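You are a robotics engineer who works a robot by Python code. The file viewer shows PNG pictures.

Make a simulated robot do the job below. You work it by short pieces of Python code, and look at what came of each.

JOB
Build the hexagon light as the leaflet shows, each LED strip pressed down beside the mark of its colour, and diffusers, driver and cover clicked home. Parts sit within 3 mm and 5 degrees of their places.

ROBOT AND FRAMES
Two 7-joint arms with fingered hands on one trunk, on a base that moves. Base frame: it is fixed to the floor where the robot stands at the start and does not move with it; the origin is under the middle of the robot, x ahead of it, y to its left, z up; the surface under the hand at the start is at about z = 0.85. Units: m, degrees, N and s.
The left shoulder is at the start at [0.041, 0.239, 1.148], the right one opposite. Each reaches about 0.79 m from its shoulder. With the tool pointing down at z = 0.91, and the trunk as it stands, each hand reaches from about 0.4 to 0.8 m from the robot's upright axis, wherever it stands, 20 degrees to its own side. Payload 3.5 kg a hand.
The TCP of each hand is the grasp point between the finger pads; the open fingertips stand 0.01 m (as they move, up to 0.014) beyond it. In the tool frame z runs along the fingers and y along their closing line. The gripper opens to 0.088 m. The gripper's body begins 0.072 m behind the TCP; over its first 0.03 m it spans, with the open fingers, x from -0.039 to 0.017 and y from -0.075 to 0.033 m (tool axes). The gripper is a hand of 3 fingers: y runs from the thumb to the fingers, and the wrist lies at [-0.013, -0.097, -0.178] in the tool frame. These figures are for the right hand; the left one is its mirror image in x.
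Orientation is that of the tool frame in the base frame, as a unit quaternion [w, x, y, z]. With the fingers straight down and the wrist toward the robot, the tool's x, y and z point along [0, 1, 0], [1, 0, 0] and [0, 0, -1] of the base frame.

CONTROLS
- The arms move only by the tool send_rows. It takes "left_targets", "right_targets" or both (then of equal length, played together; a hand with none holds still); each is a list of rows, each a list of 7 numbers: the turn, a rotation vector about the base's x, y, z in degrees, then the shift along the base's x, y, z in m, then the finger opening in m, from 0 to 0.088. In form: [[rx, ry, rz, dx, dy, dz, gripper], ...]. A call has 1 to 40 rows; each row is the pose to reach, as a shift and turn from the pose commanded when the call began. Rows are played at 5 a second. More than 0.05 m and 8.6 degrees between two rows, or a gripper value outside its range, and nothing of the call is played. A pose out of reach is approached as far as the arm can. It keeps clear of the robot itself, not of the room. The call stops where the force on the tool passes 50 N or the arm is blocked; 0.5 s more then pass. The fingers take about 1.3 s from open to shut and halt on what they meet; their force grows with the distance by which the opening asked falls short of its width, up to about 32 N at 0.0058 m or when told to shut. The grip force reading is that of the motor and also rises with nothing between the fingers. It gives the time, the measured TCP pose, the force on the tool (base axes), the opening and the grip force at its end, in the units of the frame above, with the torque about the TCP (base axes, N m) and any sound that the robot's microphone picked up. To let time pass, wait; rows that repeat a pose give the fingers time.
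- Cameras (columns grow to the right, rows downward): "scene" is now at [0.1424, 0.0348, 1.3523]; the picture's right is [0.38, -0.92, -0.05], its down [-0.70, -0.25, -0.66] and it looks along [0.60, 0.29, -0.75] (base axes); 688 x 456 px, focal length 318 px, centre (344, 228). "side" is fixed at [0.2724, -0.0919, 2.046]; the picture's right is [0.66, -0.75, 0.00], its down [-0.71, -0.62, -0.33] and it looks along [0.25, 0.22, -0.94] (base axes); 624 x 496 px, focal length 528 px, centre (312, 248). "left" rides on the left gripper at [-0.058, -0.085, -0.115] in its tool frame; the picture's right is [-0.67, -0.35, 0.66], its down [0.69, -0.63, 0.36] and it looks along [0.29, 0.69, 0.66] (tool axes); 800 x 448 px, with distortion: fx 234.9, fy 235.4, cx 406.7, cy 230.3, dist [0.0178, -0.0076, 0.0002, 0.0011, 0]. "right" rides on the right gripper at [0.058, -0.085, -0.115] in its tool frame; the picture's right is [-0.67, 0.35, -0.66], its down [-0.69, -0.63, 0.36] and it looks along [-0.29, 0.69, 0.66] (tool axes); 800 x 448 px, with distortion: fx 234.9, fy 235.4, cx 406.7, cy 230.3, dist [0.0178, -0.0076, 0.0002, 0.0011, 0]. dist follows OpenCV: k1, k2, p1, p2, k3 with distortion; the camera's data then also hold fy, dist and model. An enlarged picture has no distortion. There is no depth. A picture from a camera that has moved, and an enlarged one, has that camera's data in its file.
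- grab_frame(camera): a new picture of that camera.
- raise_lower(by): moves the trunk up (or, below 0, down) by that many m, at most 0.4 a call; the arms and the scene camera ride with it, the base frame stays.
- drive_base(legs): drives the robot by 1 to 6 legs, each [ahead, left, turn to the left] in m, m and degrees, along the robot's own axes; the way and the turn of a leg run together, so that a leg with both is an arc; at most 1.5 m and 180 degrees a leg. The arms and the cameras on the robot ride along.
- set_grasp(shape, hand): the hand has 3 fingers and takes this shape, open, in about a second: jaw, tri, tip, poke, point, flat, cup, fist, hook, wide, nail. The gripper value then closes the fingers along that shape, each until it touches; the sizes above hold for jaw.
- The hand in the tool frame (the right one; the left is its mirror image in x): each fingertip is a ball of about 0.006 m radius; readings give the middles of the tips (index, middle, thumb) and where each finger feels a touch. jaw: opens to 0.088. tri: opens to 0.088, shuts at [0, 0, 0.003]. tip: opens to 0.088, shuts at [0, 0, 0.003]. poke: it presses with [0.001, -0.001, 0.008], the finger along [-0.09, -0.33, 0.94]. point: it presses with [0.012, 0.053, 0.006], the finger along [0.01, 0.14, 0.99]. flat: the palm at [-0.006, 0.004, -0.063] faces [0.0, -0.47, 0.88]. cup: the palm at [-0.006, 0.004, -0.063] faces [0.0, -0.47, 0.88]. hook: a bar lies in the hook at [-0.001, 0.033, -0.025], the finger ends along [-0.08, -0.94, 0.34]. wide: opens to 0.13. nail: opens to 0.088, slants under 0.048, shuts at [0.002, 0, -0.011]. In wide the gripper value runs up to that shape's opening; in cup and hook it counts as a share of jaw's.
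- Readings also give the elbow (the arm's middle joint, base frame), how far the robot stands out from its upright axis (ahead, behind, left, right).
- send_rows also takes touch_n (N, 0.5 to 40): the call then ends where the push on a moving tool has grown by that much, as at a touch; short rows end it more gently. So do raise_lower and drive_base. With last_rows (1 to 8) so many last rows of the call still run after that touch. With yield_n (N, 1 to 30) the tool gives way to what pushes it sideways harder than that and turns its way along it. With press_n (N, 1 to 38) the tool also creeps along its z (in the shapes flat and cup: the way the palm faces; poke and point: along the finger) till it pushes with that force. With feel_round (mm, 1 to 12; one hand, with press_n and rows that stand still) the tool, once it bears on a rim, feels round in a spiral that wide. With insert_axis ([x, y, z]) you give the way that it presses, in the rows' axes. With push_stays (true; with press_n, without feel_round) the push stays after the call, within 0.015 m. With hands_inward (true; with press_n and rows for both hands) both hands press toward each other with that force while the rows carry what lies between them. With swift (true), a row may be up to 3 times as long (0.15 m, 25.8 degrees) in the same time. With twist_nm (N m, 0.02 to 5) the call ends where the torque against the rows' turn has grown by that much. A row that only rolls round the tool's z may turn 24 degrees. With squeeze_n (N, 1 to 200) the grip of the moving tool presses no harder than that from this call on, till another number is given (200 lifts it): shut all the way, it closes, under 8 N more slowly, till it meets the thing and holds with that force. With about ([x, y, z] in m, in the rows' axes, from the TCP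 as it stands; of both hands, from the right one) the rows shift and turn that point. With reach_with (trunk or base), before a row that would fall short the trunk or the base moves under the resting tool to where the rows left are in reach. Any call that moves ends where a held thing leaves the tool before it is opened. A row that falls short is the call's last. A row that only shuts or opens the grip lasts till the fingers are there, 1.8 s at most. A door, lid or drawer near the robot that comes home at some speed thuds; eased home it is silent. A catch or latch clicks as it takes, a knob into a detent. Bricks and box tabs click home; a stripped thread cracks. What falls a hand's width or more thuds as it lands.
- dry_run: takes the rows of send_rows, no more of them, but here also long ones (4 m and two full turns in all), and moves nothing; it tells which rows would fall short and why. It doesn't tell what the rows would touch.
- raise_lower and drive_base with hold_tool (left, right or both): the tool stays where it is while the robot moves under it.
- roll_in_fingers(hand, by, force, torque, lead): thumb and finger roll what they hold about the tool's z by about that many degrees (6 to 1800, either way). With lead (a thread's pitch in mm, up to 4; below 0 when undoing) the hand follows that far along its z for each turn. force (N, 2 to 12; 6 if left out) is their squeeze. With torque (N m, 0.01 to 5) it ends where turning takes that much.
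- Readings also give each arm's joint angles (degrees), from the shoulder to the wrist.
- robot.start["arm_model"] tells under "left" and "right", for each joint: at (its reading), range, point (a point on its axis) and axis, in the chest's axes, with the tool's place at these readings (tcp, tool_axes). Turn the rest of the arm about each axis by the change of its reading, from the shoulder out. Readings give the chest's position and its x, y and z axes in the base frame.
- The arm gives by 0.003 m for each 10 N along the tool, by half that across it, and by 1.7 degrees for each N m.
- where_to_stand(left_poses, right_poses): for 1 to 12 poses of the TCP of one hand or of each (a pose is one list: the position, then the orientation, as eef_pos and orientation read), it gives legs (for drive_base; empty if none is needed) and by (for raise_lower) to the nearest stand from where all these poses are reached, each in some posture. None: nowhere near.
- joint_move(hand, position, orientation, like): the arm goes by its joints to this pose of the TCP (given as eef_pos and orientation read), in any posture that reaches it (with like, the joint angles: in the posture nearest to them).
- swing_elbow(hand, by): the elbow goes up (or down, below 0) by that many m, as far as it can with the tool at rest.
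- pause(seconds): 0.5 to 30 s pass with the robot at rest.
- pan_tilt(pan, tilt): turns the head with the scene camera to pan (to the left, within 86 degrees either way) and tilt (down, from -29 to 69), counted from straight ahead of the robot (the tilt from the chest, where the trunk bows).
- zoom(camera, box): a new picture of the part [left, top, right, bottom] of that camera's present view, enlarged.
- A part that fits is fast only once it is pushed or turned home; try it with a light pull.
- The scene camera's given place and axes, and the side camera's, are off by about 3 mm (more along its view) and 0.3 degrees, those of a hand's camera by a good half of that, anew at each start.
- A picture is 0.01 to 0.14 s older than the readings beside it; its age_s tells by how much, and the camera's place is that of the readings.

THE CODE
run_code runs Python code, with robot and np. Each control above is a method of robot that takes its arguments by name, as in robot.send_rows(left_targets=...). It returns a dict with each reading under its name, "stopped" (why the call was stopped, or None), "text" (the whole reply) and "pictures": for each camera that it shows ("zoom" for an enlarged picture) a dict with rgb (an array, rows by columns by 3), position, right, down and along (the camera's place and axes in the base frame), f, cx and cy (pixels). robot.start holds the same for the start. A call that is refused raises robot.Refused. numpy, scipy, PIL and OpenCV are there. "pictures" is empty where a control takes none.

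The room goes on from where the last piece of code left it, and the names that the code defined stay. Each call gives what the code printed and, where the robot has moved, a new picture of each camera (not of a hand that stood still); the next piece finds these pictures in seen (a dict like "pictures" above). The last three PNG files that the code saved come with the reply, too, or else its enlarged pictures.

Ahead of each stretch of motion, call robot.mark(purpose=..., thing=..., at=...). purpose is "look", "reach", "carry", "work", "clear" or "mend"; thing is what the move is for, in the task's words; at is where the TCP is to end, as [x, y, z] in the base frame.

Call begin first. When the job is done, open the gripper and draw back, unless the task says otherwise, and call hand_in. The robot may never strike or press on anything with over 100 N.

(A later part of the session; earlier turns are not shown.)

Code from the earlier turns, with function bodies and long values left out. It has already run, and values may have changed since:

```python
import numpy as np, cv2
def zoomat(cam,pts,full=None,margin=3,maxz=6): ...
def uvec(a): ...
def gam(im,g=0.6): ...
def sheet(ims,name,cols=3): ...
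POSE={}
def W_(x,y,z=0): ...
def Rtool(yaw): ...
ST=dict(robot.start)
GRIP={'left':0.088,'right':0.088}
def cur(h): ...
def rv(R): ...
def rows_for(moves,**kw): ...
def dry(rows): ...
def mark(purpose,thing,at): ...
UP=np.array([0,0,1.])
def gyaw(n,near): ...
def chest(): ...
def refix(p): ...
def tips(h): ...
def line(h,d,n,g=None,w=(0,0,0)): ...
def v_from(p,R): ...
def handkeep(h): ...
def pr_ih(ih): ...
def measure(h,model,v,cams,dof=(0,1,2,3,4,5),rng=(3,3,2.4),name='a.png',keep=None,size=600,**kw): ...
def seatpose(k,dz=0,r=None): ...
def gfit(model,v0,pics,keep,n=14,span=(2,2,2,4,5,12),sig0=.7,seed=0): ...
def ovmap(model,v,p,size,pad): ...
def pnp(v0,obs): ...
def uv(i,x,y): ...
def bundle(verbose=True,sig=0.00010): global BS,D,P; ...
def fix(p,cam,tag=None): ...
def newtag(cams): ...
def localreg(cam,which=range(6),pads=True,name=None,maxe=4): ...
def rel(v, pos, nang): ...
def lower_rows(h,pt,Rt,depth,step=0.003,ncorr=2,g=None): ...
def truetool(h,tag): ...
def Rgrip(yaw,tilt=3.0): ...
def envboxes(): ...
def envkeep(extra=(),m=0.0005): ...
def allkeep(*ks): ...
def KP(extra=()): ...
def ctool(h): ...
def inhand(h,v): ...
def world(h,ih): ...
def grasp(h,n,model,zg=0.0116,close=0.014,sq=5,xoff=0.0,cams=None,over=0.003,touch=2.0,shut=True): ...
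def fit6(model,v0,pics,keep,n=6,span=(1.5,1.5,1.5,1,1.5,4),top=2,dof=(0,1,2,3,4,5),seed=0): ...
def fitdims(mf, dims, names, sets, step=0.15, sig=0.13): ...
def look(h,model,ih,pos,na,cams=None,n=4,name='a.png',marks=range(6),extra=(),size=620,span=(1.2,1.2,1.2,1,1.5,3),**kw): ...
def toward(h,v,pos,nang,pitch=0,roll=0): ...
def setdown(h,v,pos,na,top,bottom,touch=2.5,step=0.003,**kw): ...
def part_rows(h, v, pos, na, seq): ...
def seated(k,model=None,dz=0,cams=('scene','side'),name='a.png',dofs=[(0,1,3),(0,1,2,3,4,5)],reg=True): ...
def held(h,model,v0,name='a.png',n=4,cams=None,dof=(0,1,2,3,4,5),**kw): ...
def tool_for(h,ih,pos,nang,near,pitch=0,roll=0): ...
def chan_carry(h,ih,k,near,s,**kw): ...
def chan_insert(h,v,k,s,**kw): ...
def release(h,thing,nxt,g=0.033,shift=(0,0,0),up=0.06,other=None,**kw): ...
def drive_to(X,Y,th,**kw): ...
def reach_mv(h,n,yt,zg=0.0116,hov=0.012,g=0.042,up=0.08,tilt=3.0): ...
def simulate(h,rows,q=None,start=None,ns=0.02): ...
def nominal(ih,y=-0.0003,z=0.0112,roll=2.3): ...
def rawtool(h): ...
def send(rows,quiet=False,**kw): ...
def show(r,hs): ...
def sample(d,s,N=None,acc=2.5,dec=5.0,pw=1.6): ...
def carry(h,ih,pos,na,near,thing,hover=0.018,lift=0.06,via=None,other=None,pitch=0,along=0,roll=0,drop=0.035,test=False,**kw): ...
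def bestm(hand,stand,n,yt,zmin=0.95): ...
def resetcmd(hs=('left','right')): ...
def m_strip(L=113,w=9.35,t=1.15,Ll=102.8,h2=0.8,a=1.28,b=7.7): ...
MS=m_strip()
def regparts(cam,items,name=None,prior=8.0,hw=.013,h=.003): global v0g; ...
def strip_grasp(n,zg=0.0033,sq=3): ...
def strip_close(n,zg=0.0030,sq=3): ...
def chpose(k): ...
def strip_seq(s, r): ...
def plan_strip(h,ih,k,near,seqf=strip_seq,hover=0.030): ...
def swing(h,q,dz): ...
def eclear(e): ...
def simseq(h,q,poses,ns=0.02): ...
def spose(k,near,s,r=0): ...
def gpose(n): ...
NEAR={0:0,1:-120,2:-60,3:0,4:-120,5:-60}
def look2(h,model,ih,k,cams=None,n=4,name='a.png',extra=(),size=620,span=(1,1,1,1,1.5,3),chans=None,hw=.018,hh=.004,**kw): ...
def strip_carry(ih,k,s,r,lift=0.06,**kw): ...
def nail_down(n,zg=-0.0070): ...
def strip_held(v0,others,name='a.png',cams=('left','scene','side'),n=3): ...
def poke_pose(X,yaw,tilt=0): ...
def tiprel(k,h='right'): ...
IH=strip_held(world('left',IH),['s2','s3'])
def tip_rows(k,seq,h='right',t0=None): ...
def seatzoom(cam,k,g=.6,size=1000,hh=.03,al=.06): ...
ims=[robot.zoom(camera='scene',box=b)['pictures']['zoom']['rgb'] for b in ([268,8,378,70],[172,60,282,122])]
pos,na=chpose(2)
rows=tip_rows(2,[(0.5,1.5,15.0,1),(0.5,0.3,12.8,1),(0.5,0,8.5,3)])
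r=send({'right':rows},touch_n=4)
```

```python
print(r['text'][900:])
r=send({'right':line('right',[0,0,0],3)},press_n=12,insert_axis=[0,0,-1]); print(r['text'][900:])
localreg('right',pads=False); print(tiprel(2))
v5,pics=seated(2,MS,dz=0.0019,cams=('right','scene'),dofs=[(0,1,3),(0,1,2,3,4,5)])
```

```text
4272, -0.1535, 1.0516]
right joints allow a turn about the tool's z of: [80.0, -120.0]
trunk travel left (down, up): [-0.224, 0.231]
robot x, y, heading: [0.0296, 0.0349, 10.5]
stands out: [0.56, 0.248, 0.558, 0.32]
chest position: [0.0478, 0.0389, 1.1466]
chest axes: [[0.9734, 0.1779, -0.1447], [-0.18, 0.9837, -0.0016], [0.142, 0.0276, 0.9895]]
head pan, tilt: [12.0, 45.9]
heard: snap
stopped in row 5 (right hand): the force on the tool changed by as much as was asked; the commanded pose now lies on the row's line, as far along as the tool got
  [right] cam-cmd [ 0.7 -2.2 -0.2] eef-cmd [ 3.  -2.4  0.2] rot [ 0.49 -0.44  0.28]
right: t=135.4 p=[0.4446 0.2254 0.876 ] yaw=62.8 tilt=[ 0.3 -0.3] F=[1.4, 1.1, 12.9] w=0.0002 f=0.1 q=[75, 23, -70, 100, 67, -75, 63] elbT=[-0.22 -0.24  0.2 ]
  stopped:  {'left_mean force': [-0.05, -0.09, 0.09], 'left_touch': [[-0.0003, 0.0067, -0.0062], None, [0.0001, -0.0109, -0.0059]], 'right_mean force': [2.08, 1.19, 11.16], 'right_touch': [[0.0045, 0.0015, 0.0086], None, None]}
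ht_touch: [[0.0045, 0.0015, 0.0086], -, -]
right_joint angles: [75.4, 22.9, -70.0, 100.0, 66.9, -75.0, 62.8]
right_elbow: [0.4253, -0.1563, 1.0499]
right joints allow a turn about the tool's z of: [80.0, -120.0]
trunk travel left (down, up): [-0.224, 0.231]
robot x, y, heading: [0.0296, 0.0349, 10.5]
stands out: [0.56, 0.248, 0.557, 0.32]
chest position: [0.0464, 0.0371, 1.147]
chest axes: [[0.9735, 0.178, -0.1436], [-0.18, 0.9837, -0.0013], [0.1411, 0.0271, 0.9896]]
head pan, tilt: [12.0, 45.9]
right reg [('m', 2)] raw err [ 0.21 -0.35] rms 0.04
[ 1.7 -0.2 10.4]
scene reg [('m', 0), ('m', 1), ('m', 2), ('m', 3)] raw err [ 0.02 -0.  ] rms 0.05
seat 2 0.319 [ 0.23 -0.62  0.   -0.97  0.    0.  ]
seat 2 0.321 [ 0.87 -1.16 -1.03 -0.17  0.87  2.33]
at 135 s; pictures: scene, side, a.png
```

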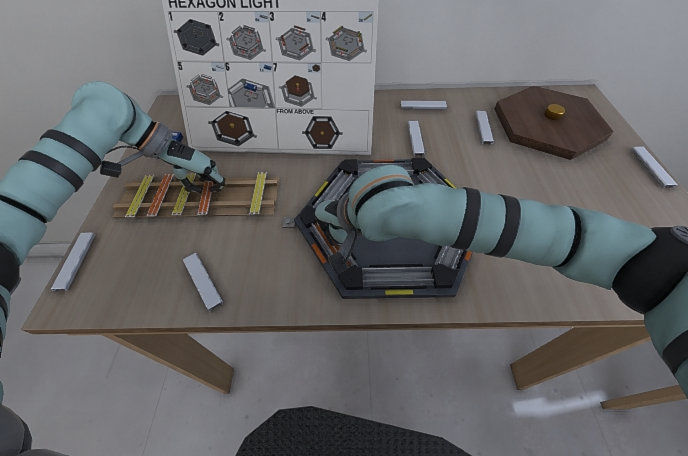

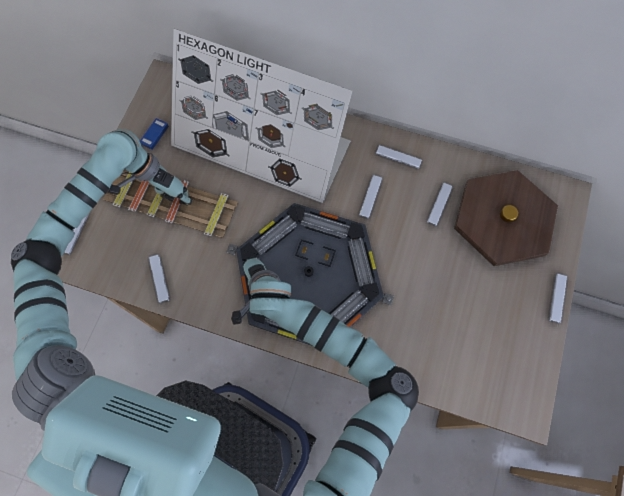

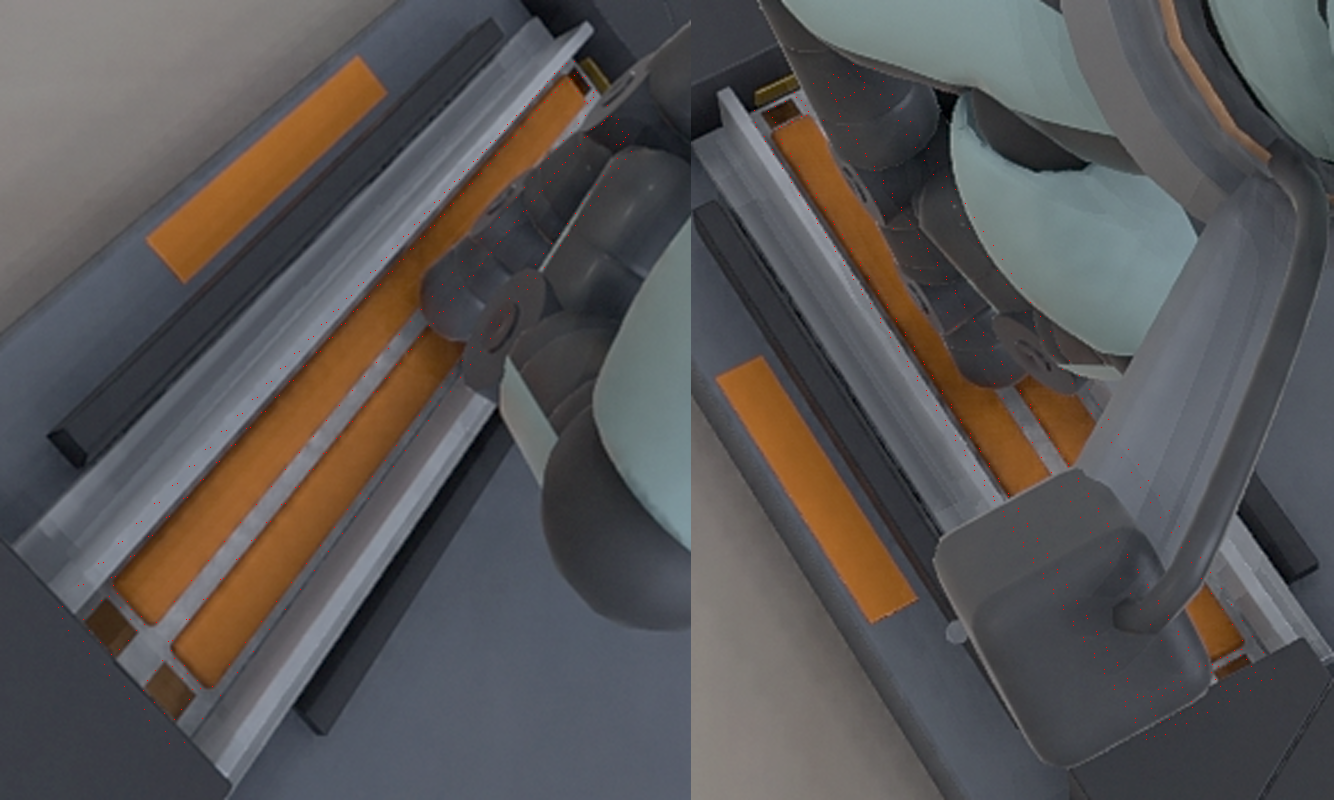

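```python
STRIPS_IN={2}
IH=strip_held(world('left',IH),['s2','s3','s6'])
def strip_seq(s,r):
    return [(0.3*s,-1.5*r,24.0,0,-10*s,-12*r,None,2),(0.7*s,-1.5*r,20.2,0,-10*s,-12*r,None,1),(1.0*s,0.9*r,19.6,0,-10*s,-12*r,None,2),(1.5*s,0.6*r,16.5,0,-10*s,-4*r,None,2),(1.6*s,0.1*r,13.6,0,-9.5*s,0,None,2)]
plan_strip('left',IH,0,0,seqf=strip_seq)
```

```text
regparts [ 0.85 -0.16  0.25 -0.02  0.95 -0.21] 0.446 tool shift [-1.  -0.2 -1.1] vs eef [-1.2  0.3  0. ] vs cmd [-2.2  0.7 -0.5]
0.427 moved [ 0.0591 -0.2366 -0.2162  2.4528 -0.221   2.8865] in hand: [-2.15 -1.74 -3.94] mm, turn [ 1.85  3.04 -1.92]
(-1, -1, 42, 42, np.float64(0.0), np.float64(0.115), [-0.14, 0.28], [59.0, 19.0, -35.0, 76.0, 45.0, -88.0, 86.0], 'every row is')
(-1, 1, 41, 50, np.float64(0.0), np.float64(0.183), [-0.11, 0.31], [69.0, 29.0, -55.0, 77.0, 55.0, -80.0, 97.0], 'every row is')
(1, -1, 40, 37, np.float64(0.0), np.float64(0.146), [-0.13, 0.24], [68.0, 14.0, -41.0, 65.0, 45.0, -102.0, 87.0], 'every row is')
(1, 1, 41, 40, np.float64(0.0), np.float64(0.186), [-0.11, 0.25], [78.0, 22.0, -63.0, 65.0, 61.0, -95.0, 96.0], 'every row is')
at 135 s; pictures: scene, side, a.png
```

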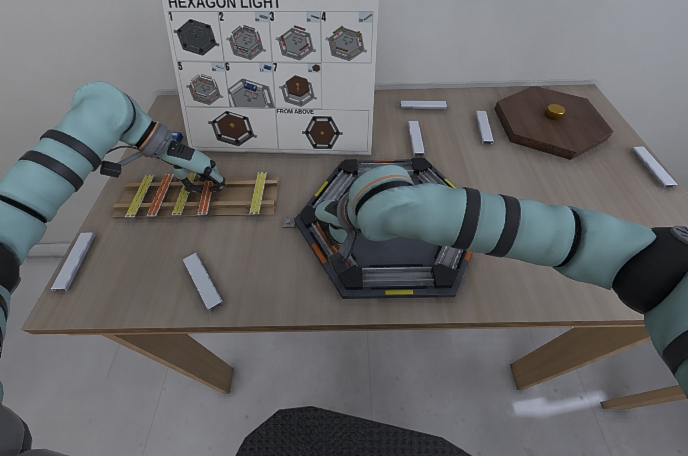

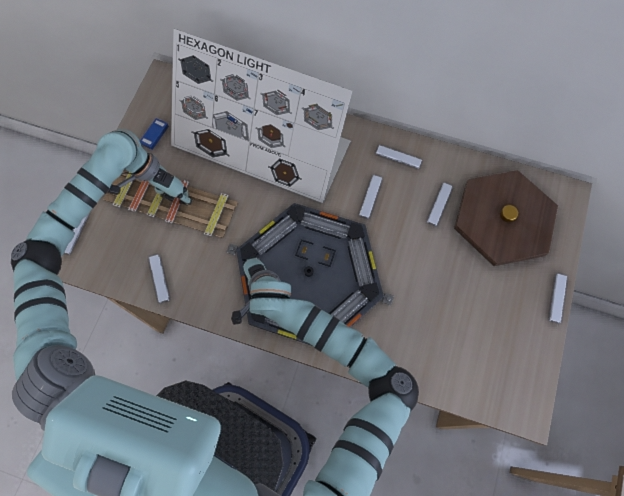

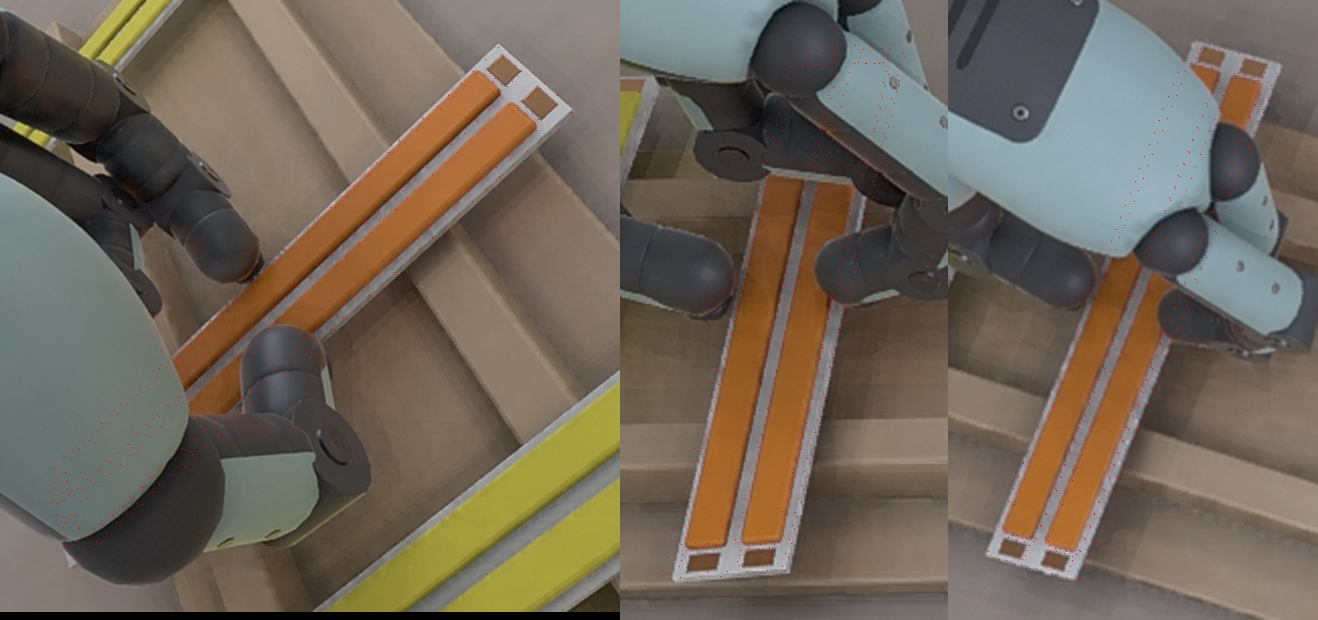

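```python
def strip_carry(ih,k,s,r,lift=0.06,**kw):
    pos,na=chpose(k); a=strip_seq(s,r)[0]
    carry('left',ih,pos+uvec(na)*a[1]/1000,na,NEAR[k],kw.pop('thing',('orange' if k%2==0 else 'yellow')+' LED strip'),hover=0.029,pitch=a[4],roll=a[5],along=a[0]/1000,lift=lift,**kw)
    return look2('left',MS,ih,k)
pr,Rr=cur('right')
oth={'right':[(pr+UP*0.075,None,None),(W_(-0.03,-0.12,0.12),Rtool(P[3]+25),None),(W_(0.0,-0.22,0.11),Rtool(P[3]+20),None)]}
v,IH,pics=strip_carry(IH,0,-1,1,other=oth)
print(ST['left_touch'],ST['left_width'])
```

```text
[left] cam-cmd [-1.9 -0.2 -0.5] eef-cmd [-0.7 -1.6  0.6] rot [ 0.05 -0.14 -0.06]
  [right] cam-cmd [ 0.2 -2.4 -5.1] eef-cmd [ 2.1 -3.5 -6. ] rot [ 0.22 -0.17  0.54]
left: t=139.9 p=[0.6546 0.1975 0.8887] yaw=18.7 tilt=[-15.6   4.8] F=[0.1, 0.2, 0.9] w=0.0127 f=5.0 q=[73, 27, -51, 68, 72, -85, 88] elbT=[-0.11  0.29  0.2 ]
right: t=139.9 p=[ 0.6235 -0.0537  0.9548] yaw=43.0 tilt=[0.  0.6] F=[0.4, 0.7, 0.5] w=0.0002 f=0.0 q=[69, 64, -54, 101, 92, -69, 39] elbT=[-0.33 -0.41  0.27]
  stopped:  {'left_touch': [[0.0012, 0.0074, -0.0067], None, [0.0003, -0.0111, -0.0046]]}
scene reg [('m', 1), ('m', 2), ('m', 3), ('m', 4), ('m', 5)] raw err [0.14 0.03] rms 0.07
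left reg [('m', 5)] raw err [ 1.11 -0.09] rms 0.03
regparts [ 0.55  0.09 -0.01  0.17  0.34  0.08] 0.382 tool shift [-0.1 -0.7 -0.3] vs eef [-1.3  0.7 -1.4] vs cmd [-2.  -0.9 -0.8]
score 0.448 rel [ 0.31 -2.32 28.83 -0.99 -1.14 -7.74] in hand: [-1.37 -2.17 -4.15] mm, turn [-2.18 14.09 -2.94]
[[0.0012, 0.0074, -0.0067], None, [0.0003, -0.0111, -0.0046]] 0.0127
at 140 s; pictures: scene, right, left, side, a.png
```

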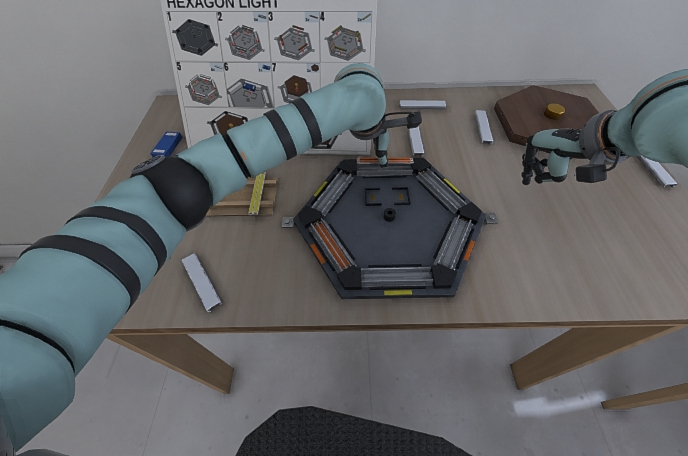

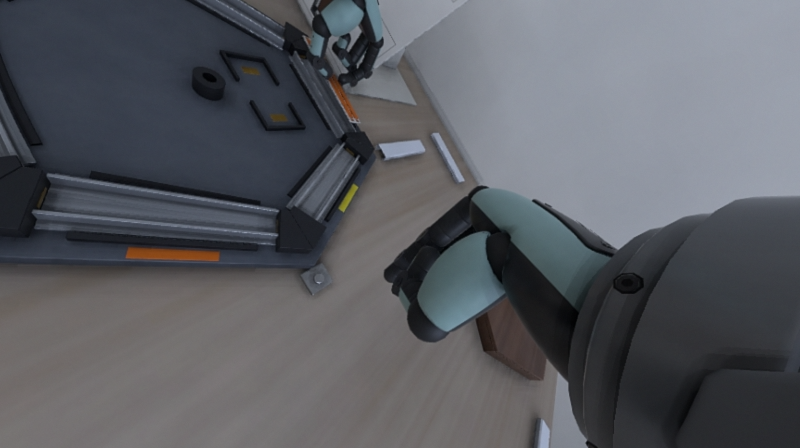

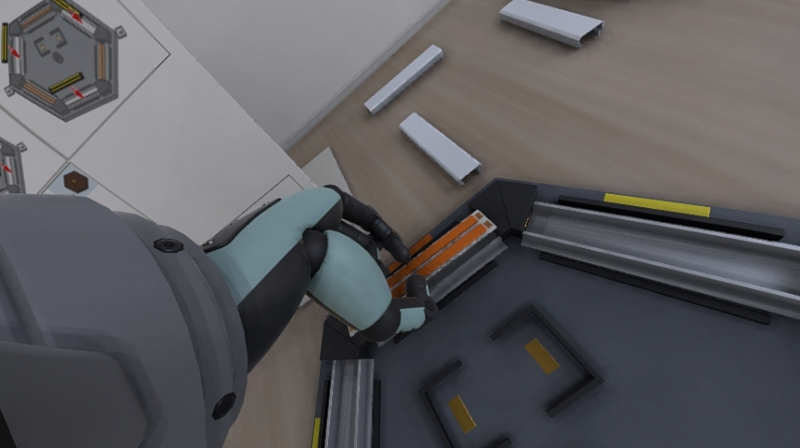

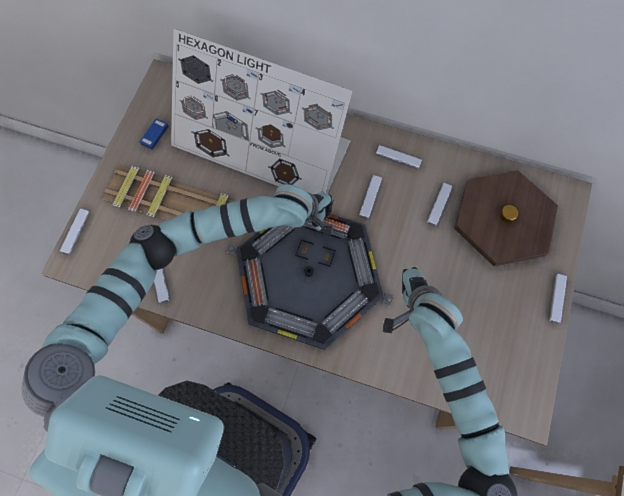

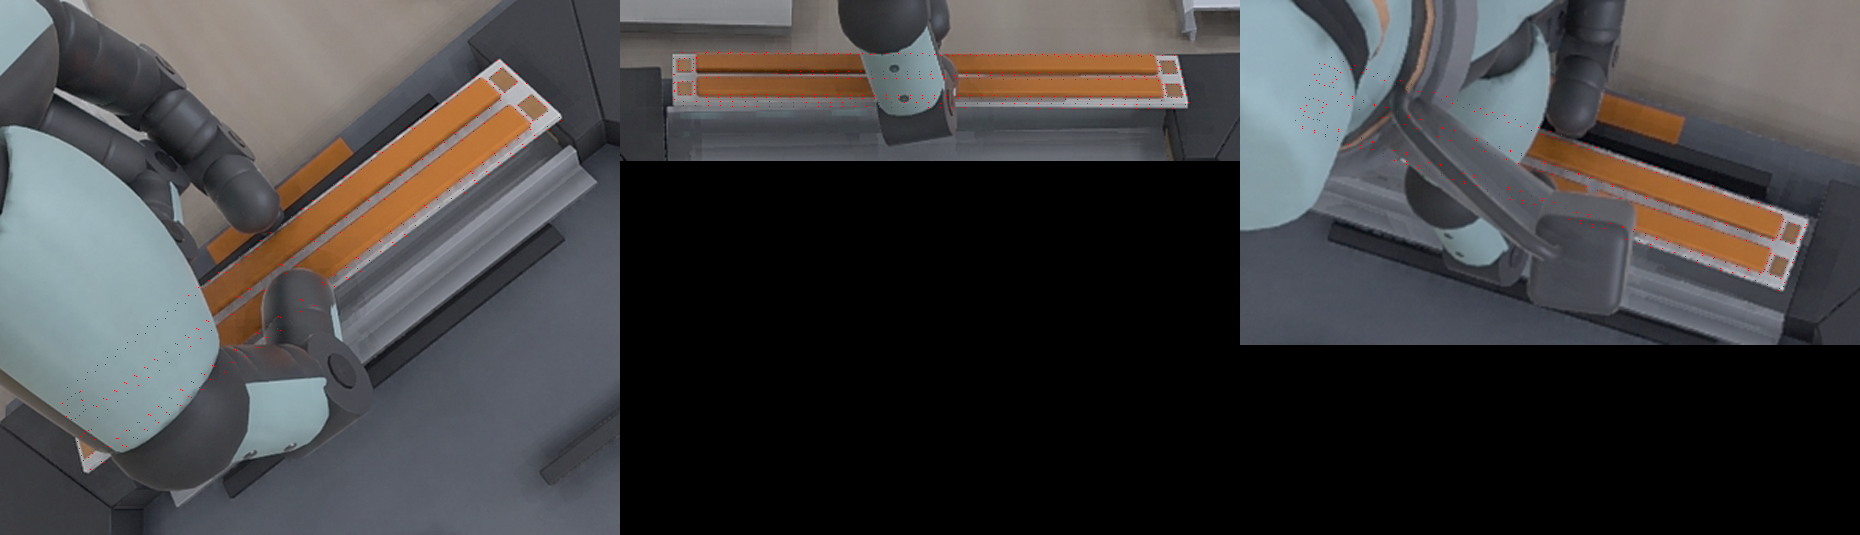

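```python
def strip_seq(s,r):
    return [(0.2*s,-1.5*r,24.0,0,-8.5*s,-12*r,None,3),(0.6*s,-1.5*r,20.0,0,-9*s,-12*r,None,1),(1.0*s,0.9*r,19.2,0,-9*s,-12*r,None,2),(1.3*s,0.6*r,16.3,0,-8*s,-4*r,None,2),(1.4*s,0.1*r,13.6,0,-7*s,0,None,2)]
pos,na=chpose(0)
rows=part_rows('left',v,pos,na,strip_seq(1,1)); print(rows.round(4)); print(dry({'left':rows})[:60])
mark('carry','orange LED strip',pos+UP*0.010)
r=send({'left':rows})
v,IH,pics=look2('left',MS,IH,0,span=(1,1,1,1,3,3))
```

```text
[[ 1.7426  2.232   0.4482  0.      0.0003 -0.0016  0.    ]
 [ 3.4853  4.4641  0.8965  0.0001  0.0006 -0.0032  0.    ]
 [ 5.2279  6.6961  1.3447  0.0001  0.0009 -0.0048  0.    ]
 [ 5.6918  6.8822  1.3631  0.0003  0.0005 -0.0088  0.    ]
 [ 5.6918  6.8822  1.3631  0.0015  0.0008 -0.0092  0.    ]
 [ 5.6918  6.8822  1.3631  0.0027  0.0011 -0.0096  0.    ]
 [ 6.7224  2.9969  1.0258  0.0029  0.001  -0.011   0.    ]
 [ 7.753  -0.8885  0.6885  0.0031  0.0008 -0.0124  0.    ]
 [ 8.0342 -2.9284  0.5623  0.0031  0.0007 -0.0136  0.    ]
 [ 8.3153 -4.9683  0.4362  0.003   0.0006 -0.0149  0.    ]]
every row is in reach
left fingertips at the last pose, as n
  [left] cam-cmd [-1.2  0.7  0.2] eef-cmd [1.2 0.4 0.9] rot [-0.16  0.01  0.38]
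left: t=142.4 p=[0.6595 0.2    0.874 ] yaw=20.0 tilt=[-7.5 -0.2] F=[-0.3, -0.5, 0.0] w=0.0127 f=4.5 q=[73, 26, -56, 70, 62, -86, 93] elbT=[-0.11  0.28  0.2 ]
  stopped:  {'left_touch': [[0.0013, 0.0077, -0.0062], None, [0.0009, -0.0117, -0.005]]}
scene reg [('m', 1), ('m', 2), ('m', 3), ('m', 4), ('m', 5)] raw err [-0.    0.04] rms 0.06
left no marks
regparts [ 0.25  0.21 -0.74 -0.01  0.47  0.8 ] 0.428 tool shift [-0.7 -0.6  0.2] vs eef [-3.  -0.2 -0.5] vs cmd [-1.8  0.1  0.4]
score 0.458 rel [-0.51  1.09 14.31 -2.52 -4.79 -0.88] in hand: [-0.21 -1.78 -3.85] mm, turn [-1.58 11.99 -0.11]
at 142 s; pictures: scene, left, side, a.png
```

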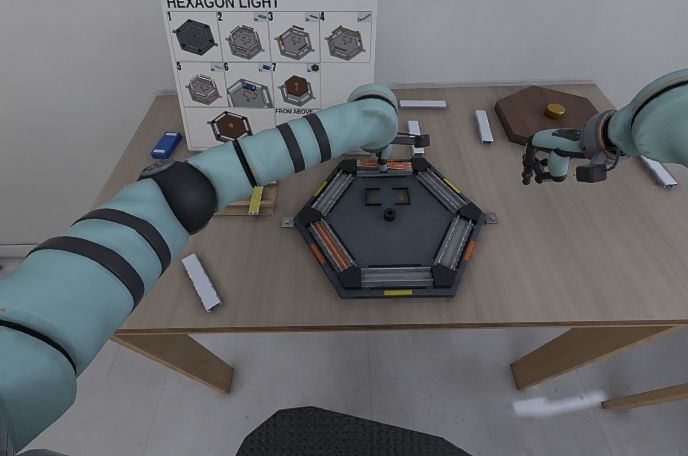

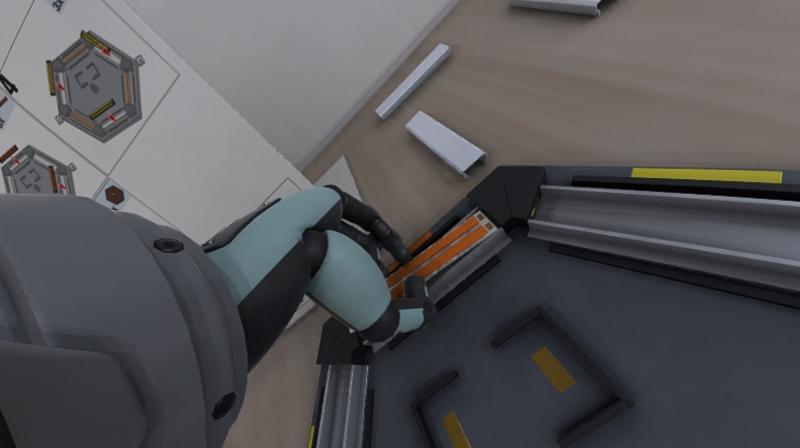

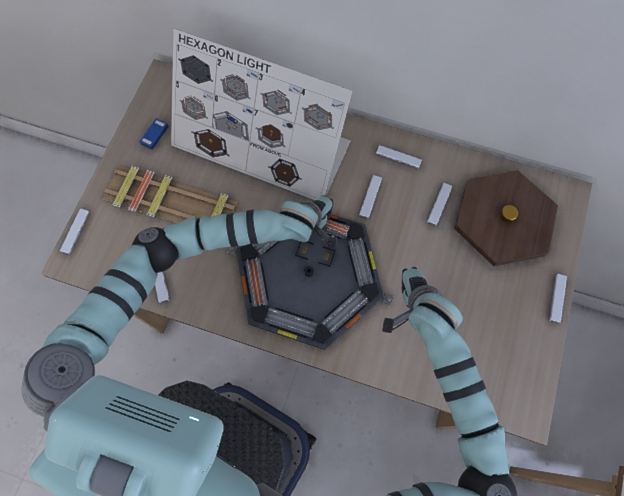

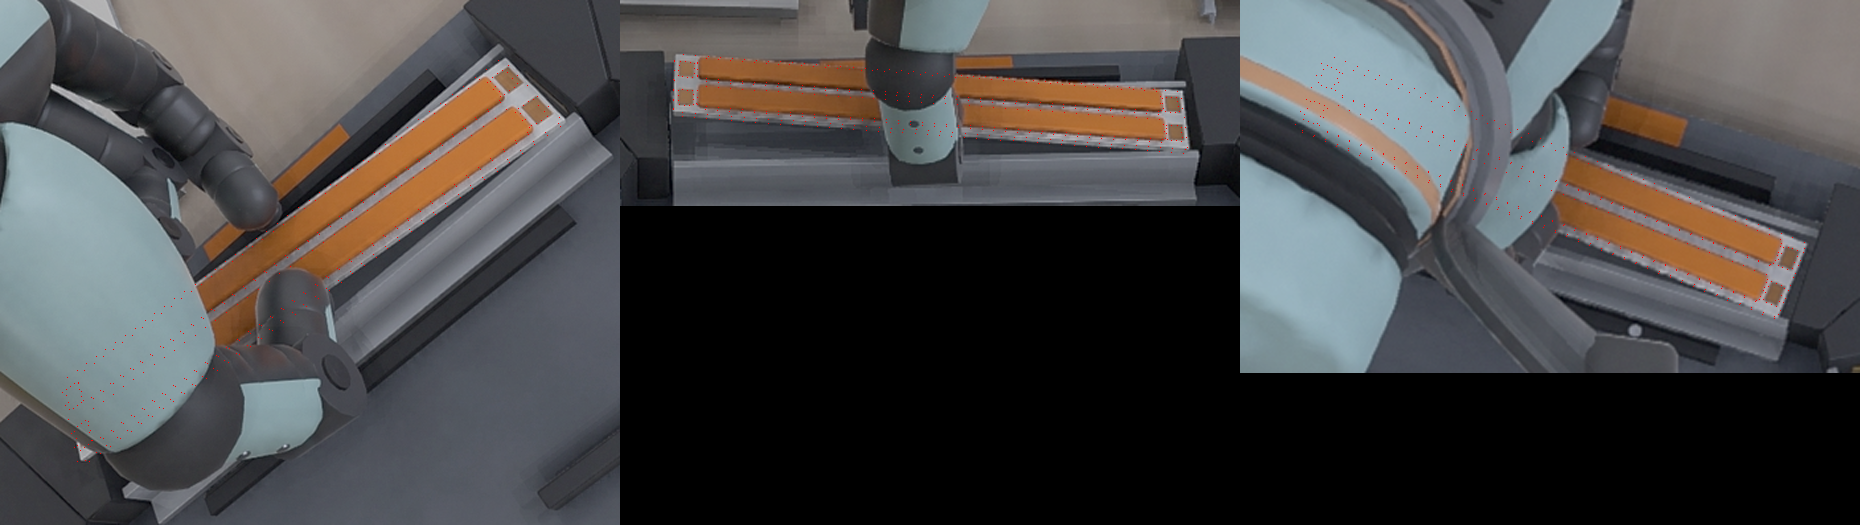

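```python
rows=part_rows('left',v,pos,na,[(0.9,0.0,13.8,0.7,-9.0,0,None,4),(1.2,0.0,13.2,0.3,-9.8,0,None,1)]); print(rows.round(4))
r=send({'left':rows})
v,IH,pics=look2('left',MS,IH,0,span=(1,1,1,1,3,3))
```

```text
[[ 1.0594  0.1824  0.7785 -0.0001 -0.0003 -0.0001  0.    ]
 [ 2.1189  0.3648  1.5569 -0.0003 -0.0007 -0.0002  0.    ]
 [ 3.1783  0.5472  2.3354 -0.0004 -0.001  -0.0004  0.    ]
 [ 4.2378  0.7296  3.1139 -0.0005 -0.0013 -0.0005  0.    ]
 [ 4.985   1.007   2.7074 -0.0004 -0.0016 -0.0011  0.    ]]
  [left] cam-cmd [-0.1  1.  -1.2] eef-cmd [ 0.1  0.1 -0.1] rot [ 0.05 -0.14  0.5 ]
left: t=143.6 p=[0.658  0.1982 0.8719] yaw=23.0 tilt=[-2.4  0.5] F=[-0.3, -0.9, 0.1] w=0.0127 f=5.1 q=[75, 23, -57, 67, 61, -92, 97] elbT=[-0.11  0.27  0.2 ]
  stopped:  {'left_touch': [[0.0004, 0.0073, -0.0053], None, [0.0013, -0.0105, -0.0054]]}
scene reg [('m', 1), ('m', 2), ('m', 3), ('m', 4), ('m', 5)] raw err [0.04 0.02] rms 0.05
left no marks
regparts [ 0.14  0.53 -0.62 -0.12  0.28  1.06] 0.465 tool shift [-0.9 -0.2  0.1] vs eef [-1.1  0.7 -1. ] vs cmd [-0.9  0.8 -1.1]
score 0.435 rel [ 1.26  1.17 11.72 -0.57 -9.87 -0.2 ] in hand: [-0.55 -1.7  -3.8 ] mm, turn [-1.28 11.85  0.86]
at 144 s; pictures: scene, left, side, a.png
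```

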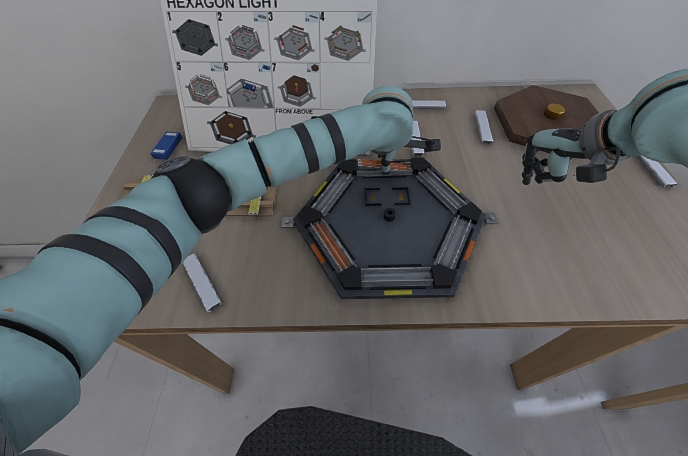

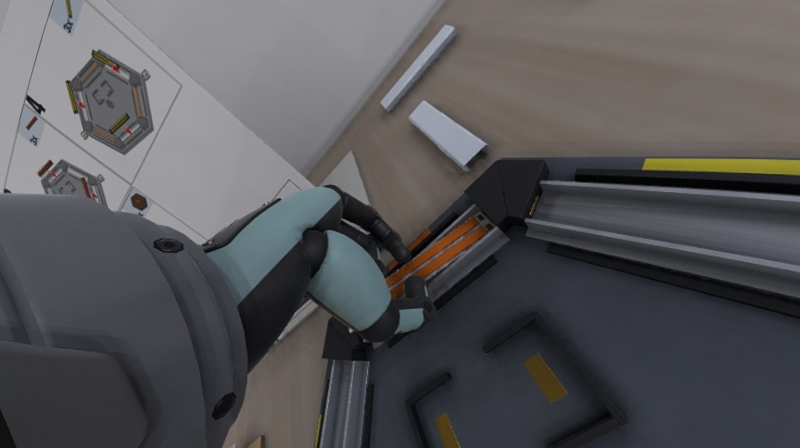

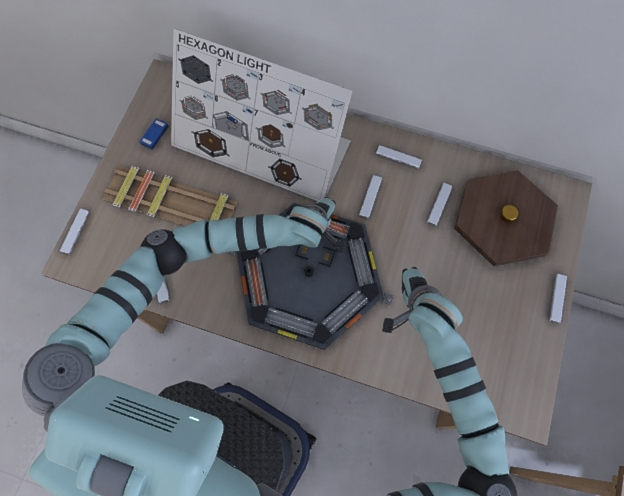

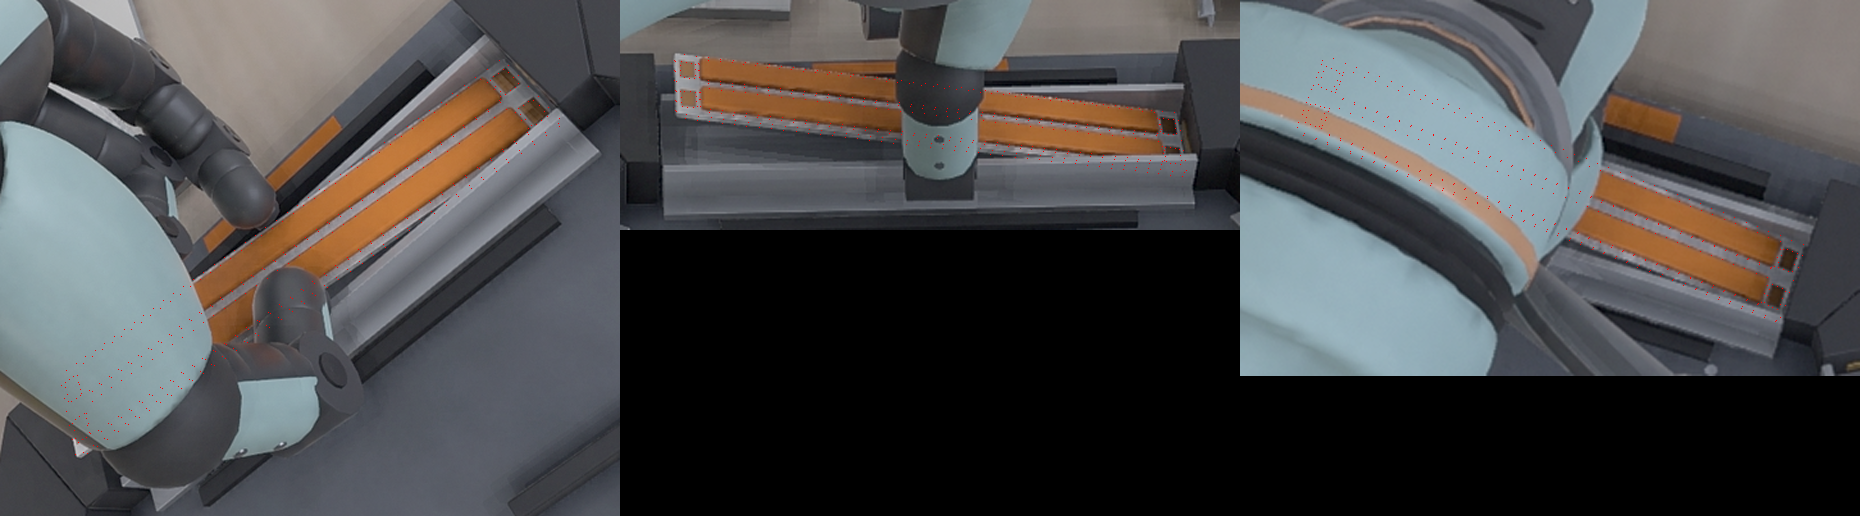

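```python
p,R=cur('left'); mark('clear','orange LED strip',p+UP*0.001)
sh=-uvec(na)*0.0009
r=send({'left':np.array([np.r_[0,0,0,sh+UP*0.0003,0.0],np.r_[0,0,0,sh+UP*0.0006,0.027]])})
print(ST['left_fingertips'])
localreg('scene',pads=False)
v_,pics=seated(0,MS,dz=0.003,cams=('left','scene','side'),dofs=[(0,1,2,3,4,5)])
```

```text
[left] cam-cmd [-1.4  0.   0.2] eef-cmd [-0.4  0.1 -0.2] rot [ 0.01 -0.15  0.39]
left: t=145.2 p=[0.6567 0.1978 0.8724] yaw=22.9 tilt=[-2.4  0.5] F=[0.3, 0.6, -0.3] w=0.0272 f=0.1 q=[75, 24, -57, 68, 61, -92, 98] elbT=[-0.11  0.27  0.2 ]
[[-0.0008, 0.0201, -0.01], [0.0072, -0.0025, -0.0405], [-0.0008, -0.0201, -0.0123]]
scene reg [('m', 1), ('m', 2), ('m', 3), ('m', 4), ('m', 5)] raw err [ 0.05 -0.03] rms 0.05
scene reg [('m', 1), ('m', 2), ('m', 3), ('m', 4), ('m', 5)] raw err [ 0.05 -0.03] rms 0.06
seat 0 0.4 [ 0.6  -0.43  0.79 -0.54  0.01 -3.1 ]
at 145 s; pictures: scene, left, side
```

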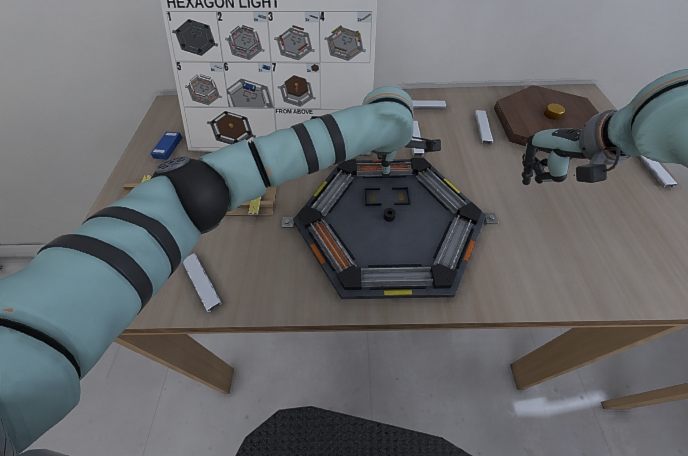

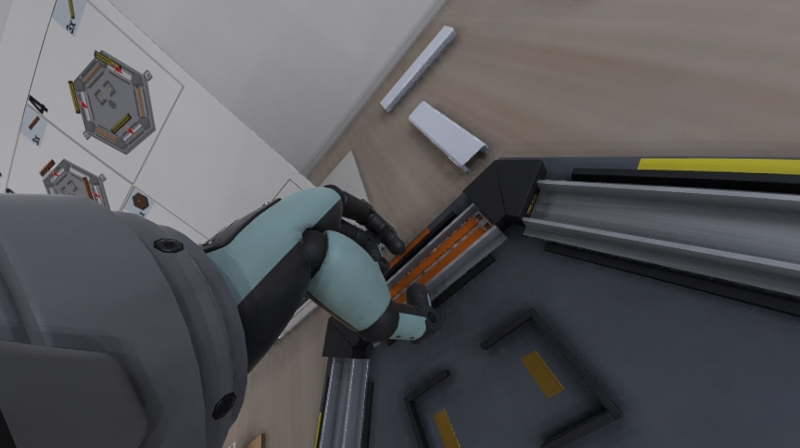

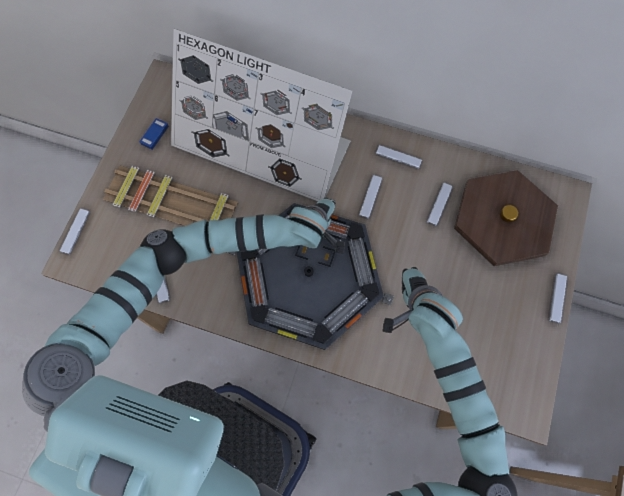

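```python
def nail_hover(n,hov=0.010,up=0.07):
    Rt=Rtool(gyaw(n,-90)); gp=POSE[n][:3]+Rt[:,1]*0.0007-Rt[:,0]*0.0005
    return [(gp+UP*up,Rt,0.027),(gp+UP*hov,None,None)],gp-UP*0.0045
def poke_mv(k,yt,hov=0.021,up=0.07):
    pos,na=chpose(k); p,R=poke_pose(pos+UP*hov,P[3]+yt); return [(p+UP*(up-hov),R,None),(p,None,None)]
p,R=cur('left'); w,gp=nail_hover('s2'); pr,Rr=cur('right')
mv={'left':[(p+UP*0.075,None,None)]+w,'right':[(pr,None,None)]+poke_mv(0,10)}
rows=rows_for(mv); print(len(rows['left']),dry(rows)[:50])
for h in rows:
    o=simulate(h,rows[h]); print(h,min(x[2] for x in o),min(x[3][2] for x in o),o[-1][0].round())
mark('reach','orange LED strip',gp)
r=send(rows)
localreg('scene',pads=False); localreg('right',pads=False); print(tiprel(0))
regparts('left',[(MS,POSE[n]) for n in ['s1','s2','s3']])
sheet([seatzoom('right',0),seatzoom('scene',0,size=700)],'a.png')
```

```text
19 every row is in reach
left fingertips at the last 
left 19.173946216665144 0.2049 [  41.   69.  -23.   55.  143. -108.  -56.]
right 39.365964200830845 0.2326 [ 84.  16. -66.  56.  70. -67.  57.]
  [left] cam-cmd [-2.8  2.6 -1.2] eef-cmd [-1.3  3.1 -1.6] rot [-0.26 -0.05  0.32]
  [right] cam-cmd [ 0.5 -1.7 -4.3] eef-cmd [ 1.  -3.1 -5.3] rot [ 0.15 -0.42  0.58]
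left: t=149.9 p=[0.4239 0.6013 0.8739] yaw=-67.4 tilt=[-0.2 -0. ] F=[0.4, -0.3, 0.3] w=0.0272 f=0.1 q=[40, 69, -22, 57, 143, -108, -55] elbT=[-0.21  0.53  0.22]
right: t=149.9 p=[0.6535 0.1977 0.8871] yaw=32.8 tilt=[-0.3 -0.5] F=[-0.8, -0.3, 0.2] w=0.0002 f=0.0 q=[83, 18, -65, 58, 69, -68, 58] elbT=[-0.2  -0.21  0.23]
scene reg [('m', 1), ('m', 2), ('m', 3), ('m', 4), ('m', 5)] raw err [-0.03 -0.04] rms 0.04
right reg [('m', 1)] raw err [0.31 0.87] rms 0.01
[-1.7 -0.9 22.5]
regparts [-0.48  0.39  0.17  0.35  0.19  0.01] 0.449 tool shift [0.4 0.  0. ] vs eef [-1.  -0.5  0.5] vs cmd [-2.3  2.6 -1.2]
at 150 s; pictures: scene, right, left, side, a.png
```

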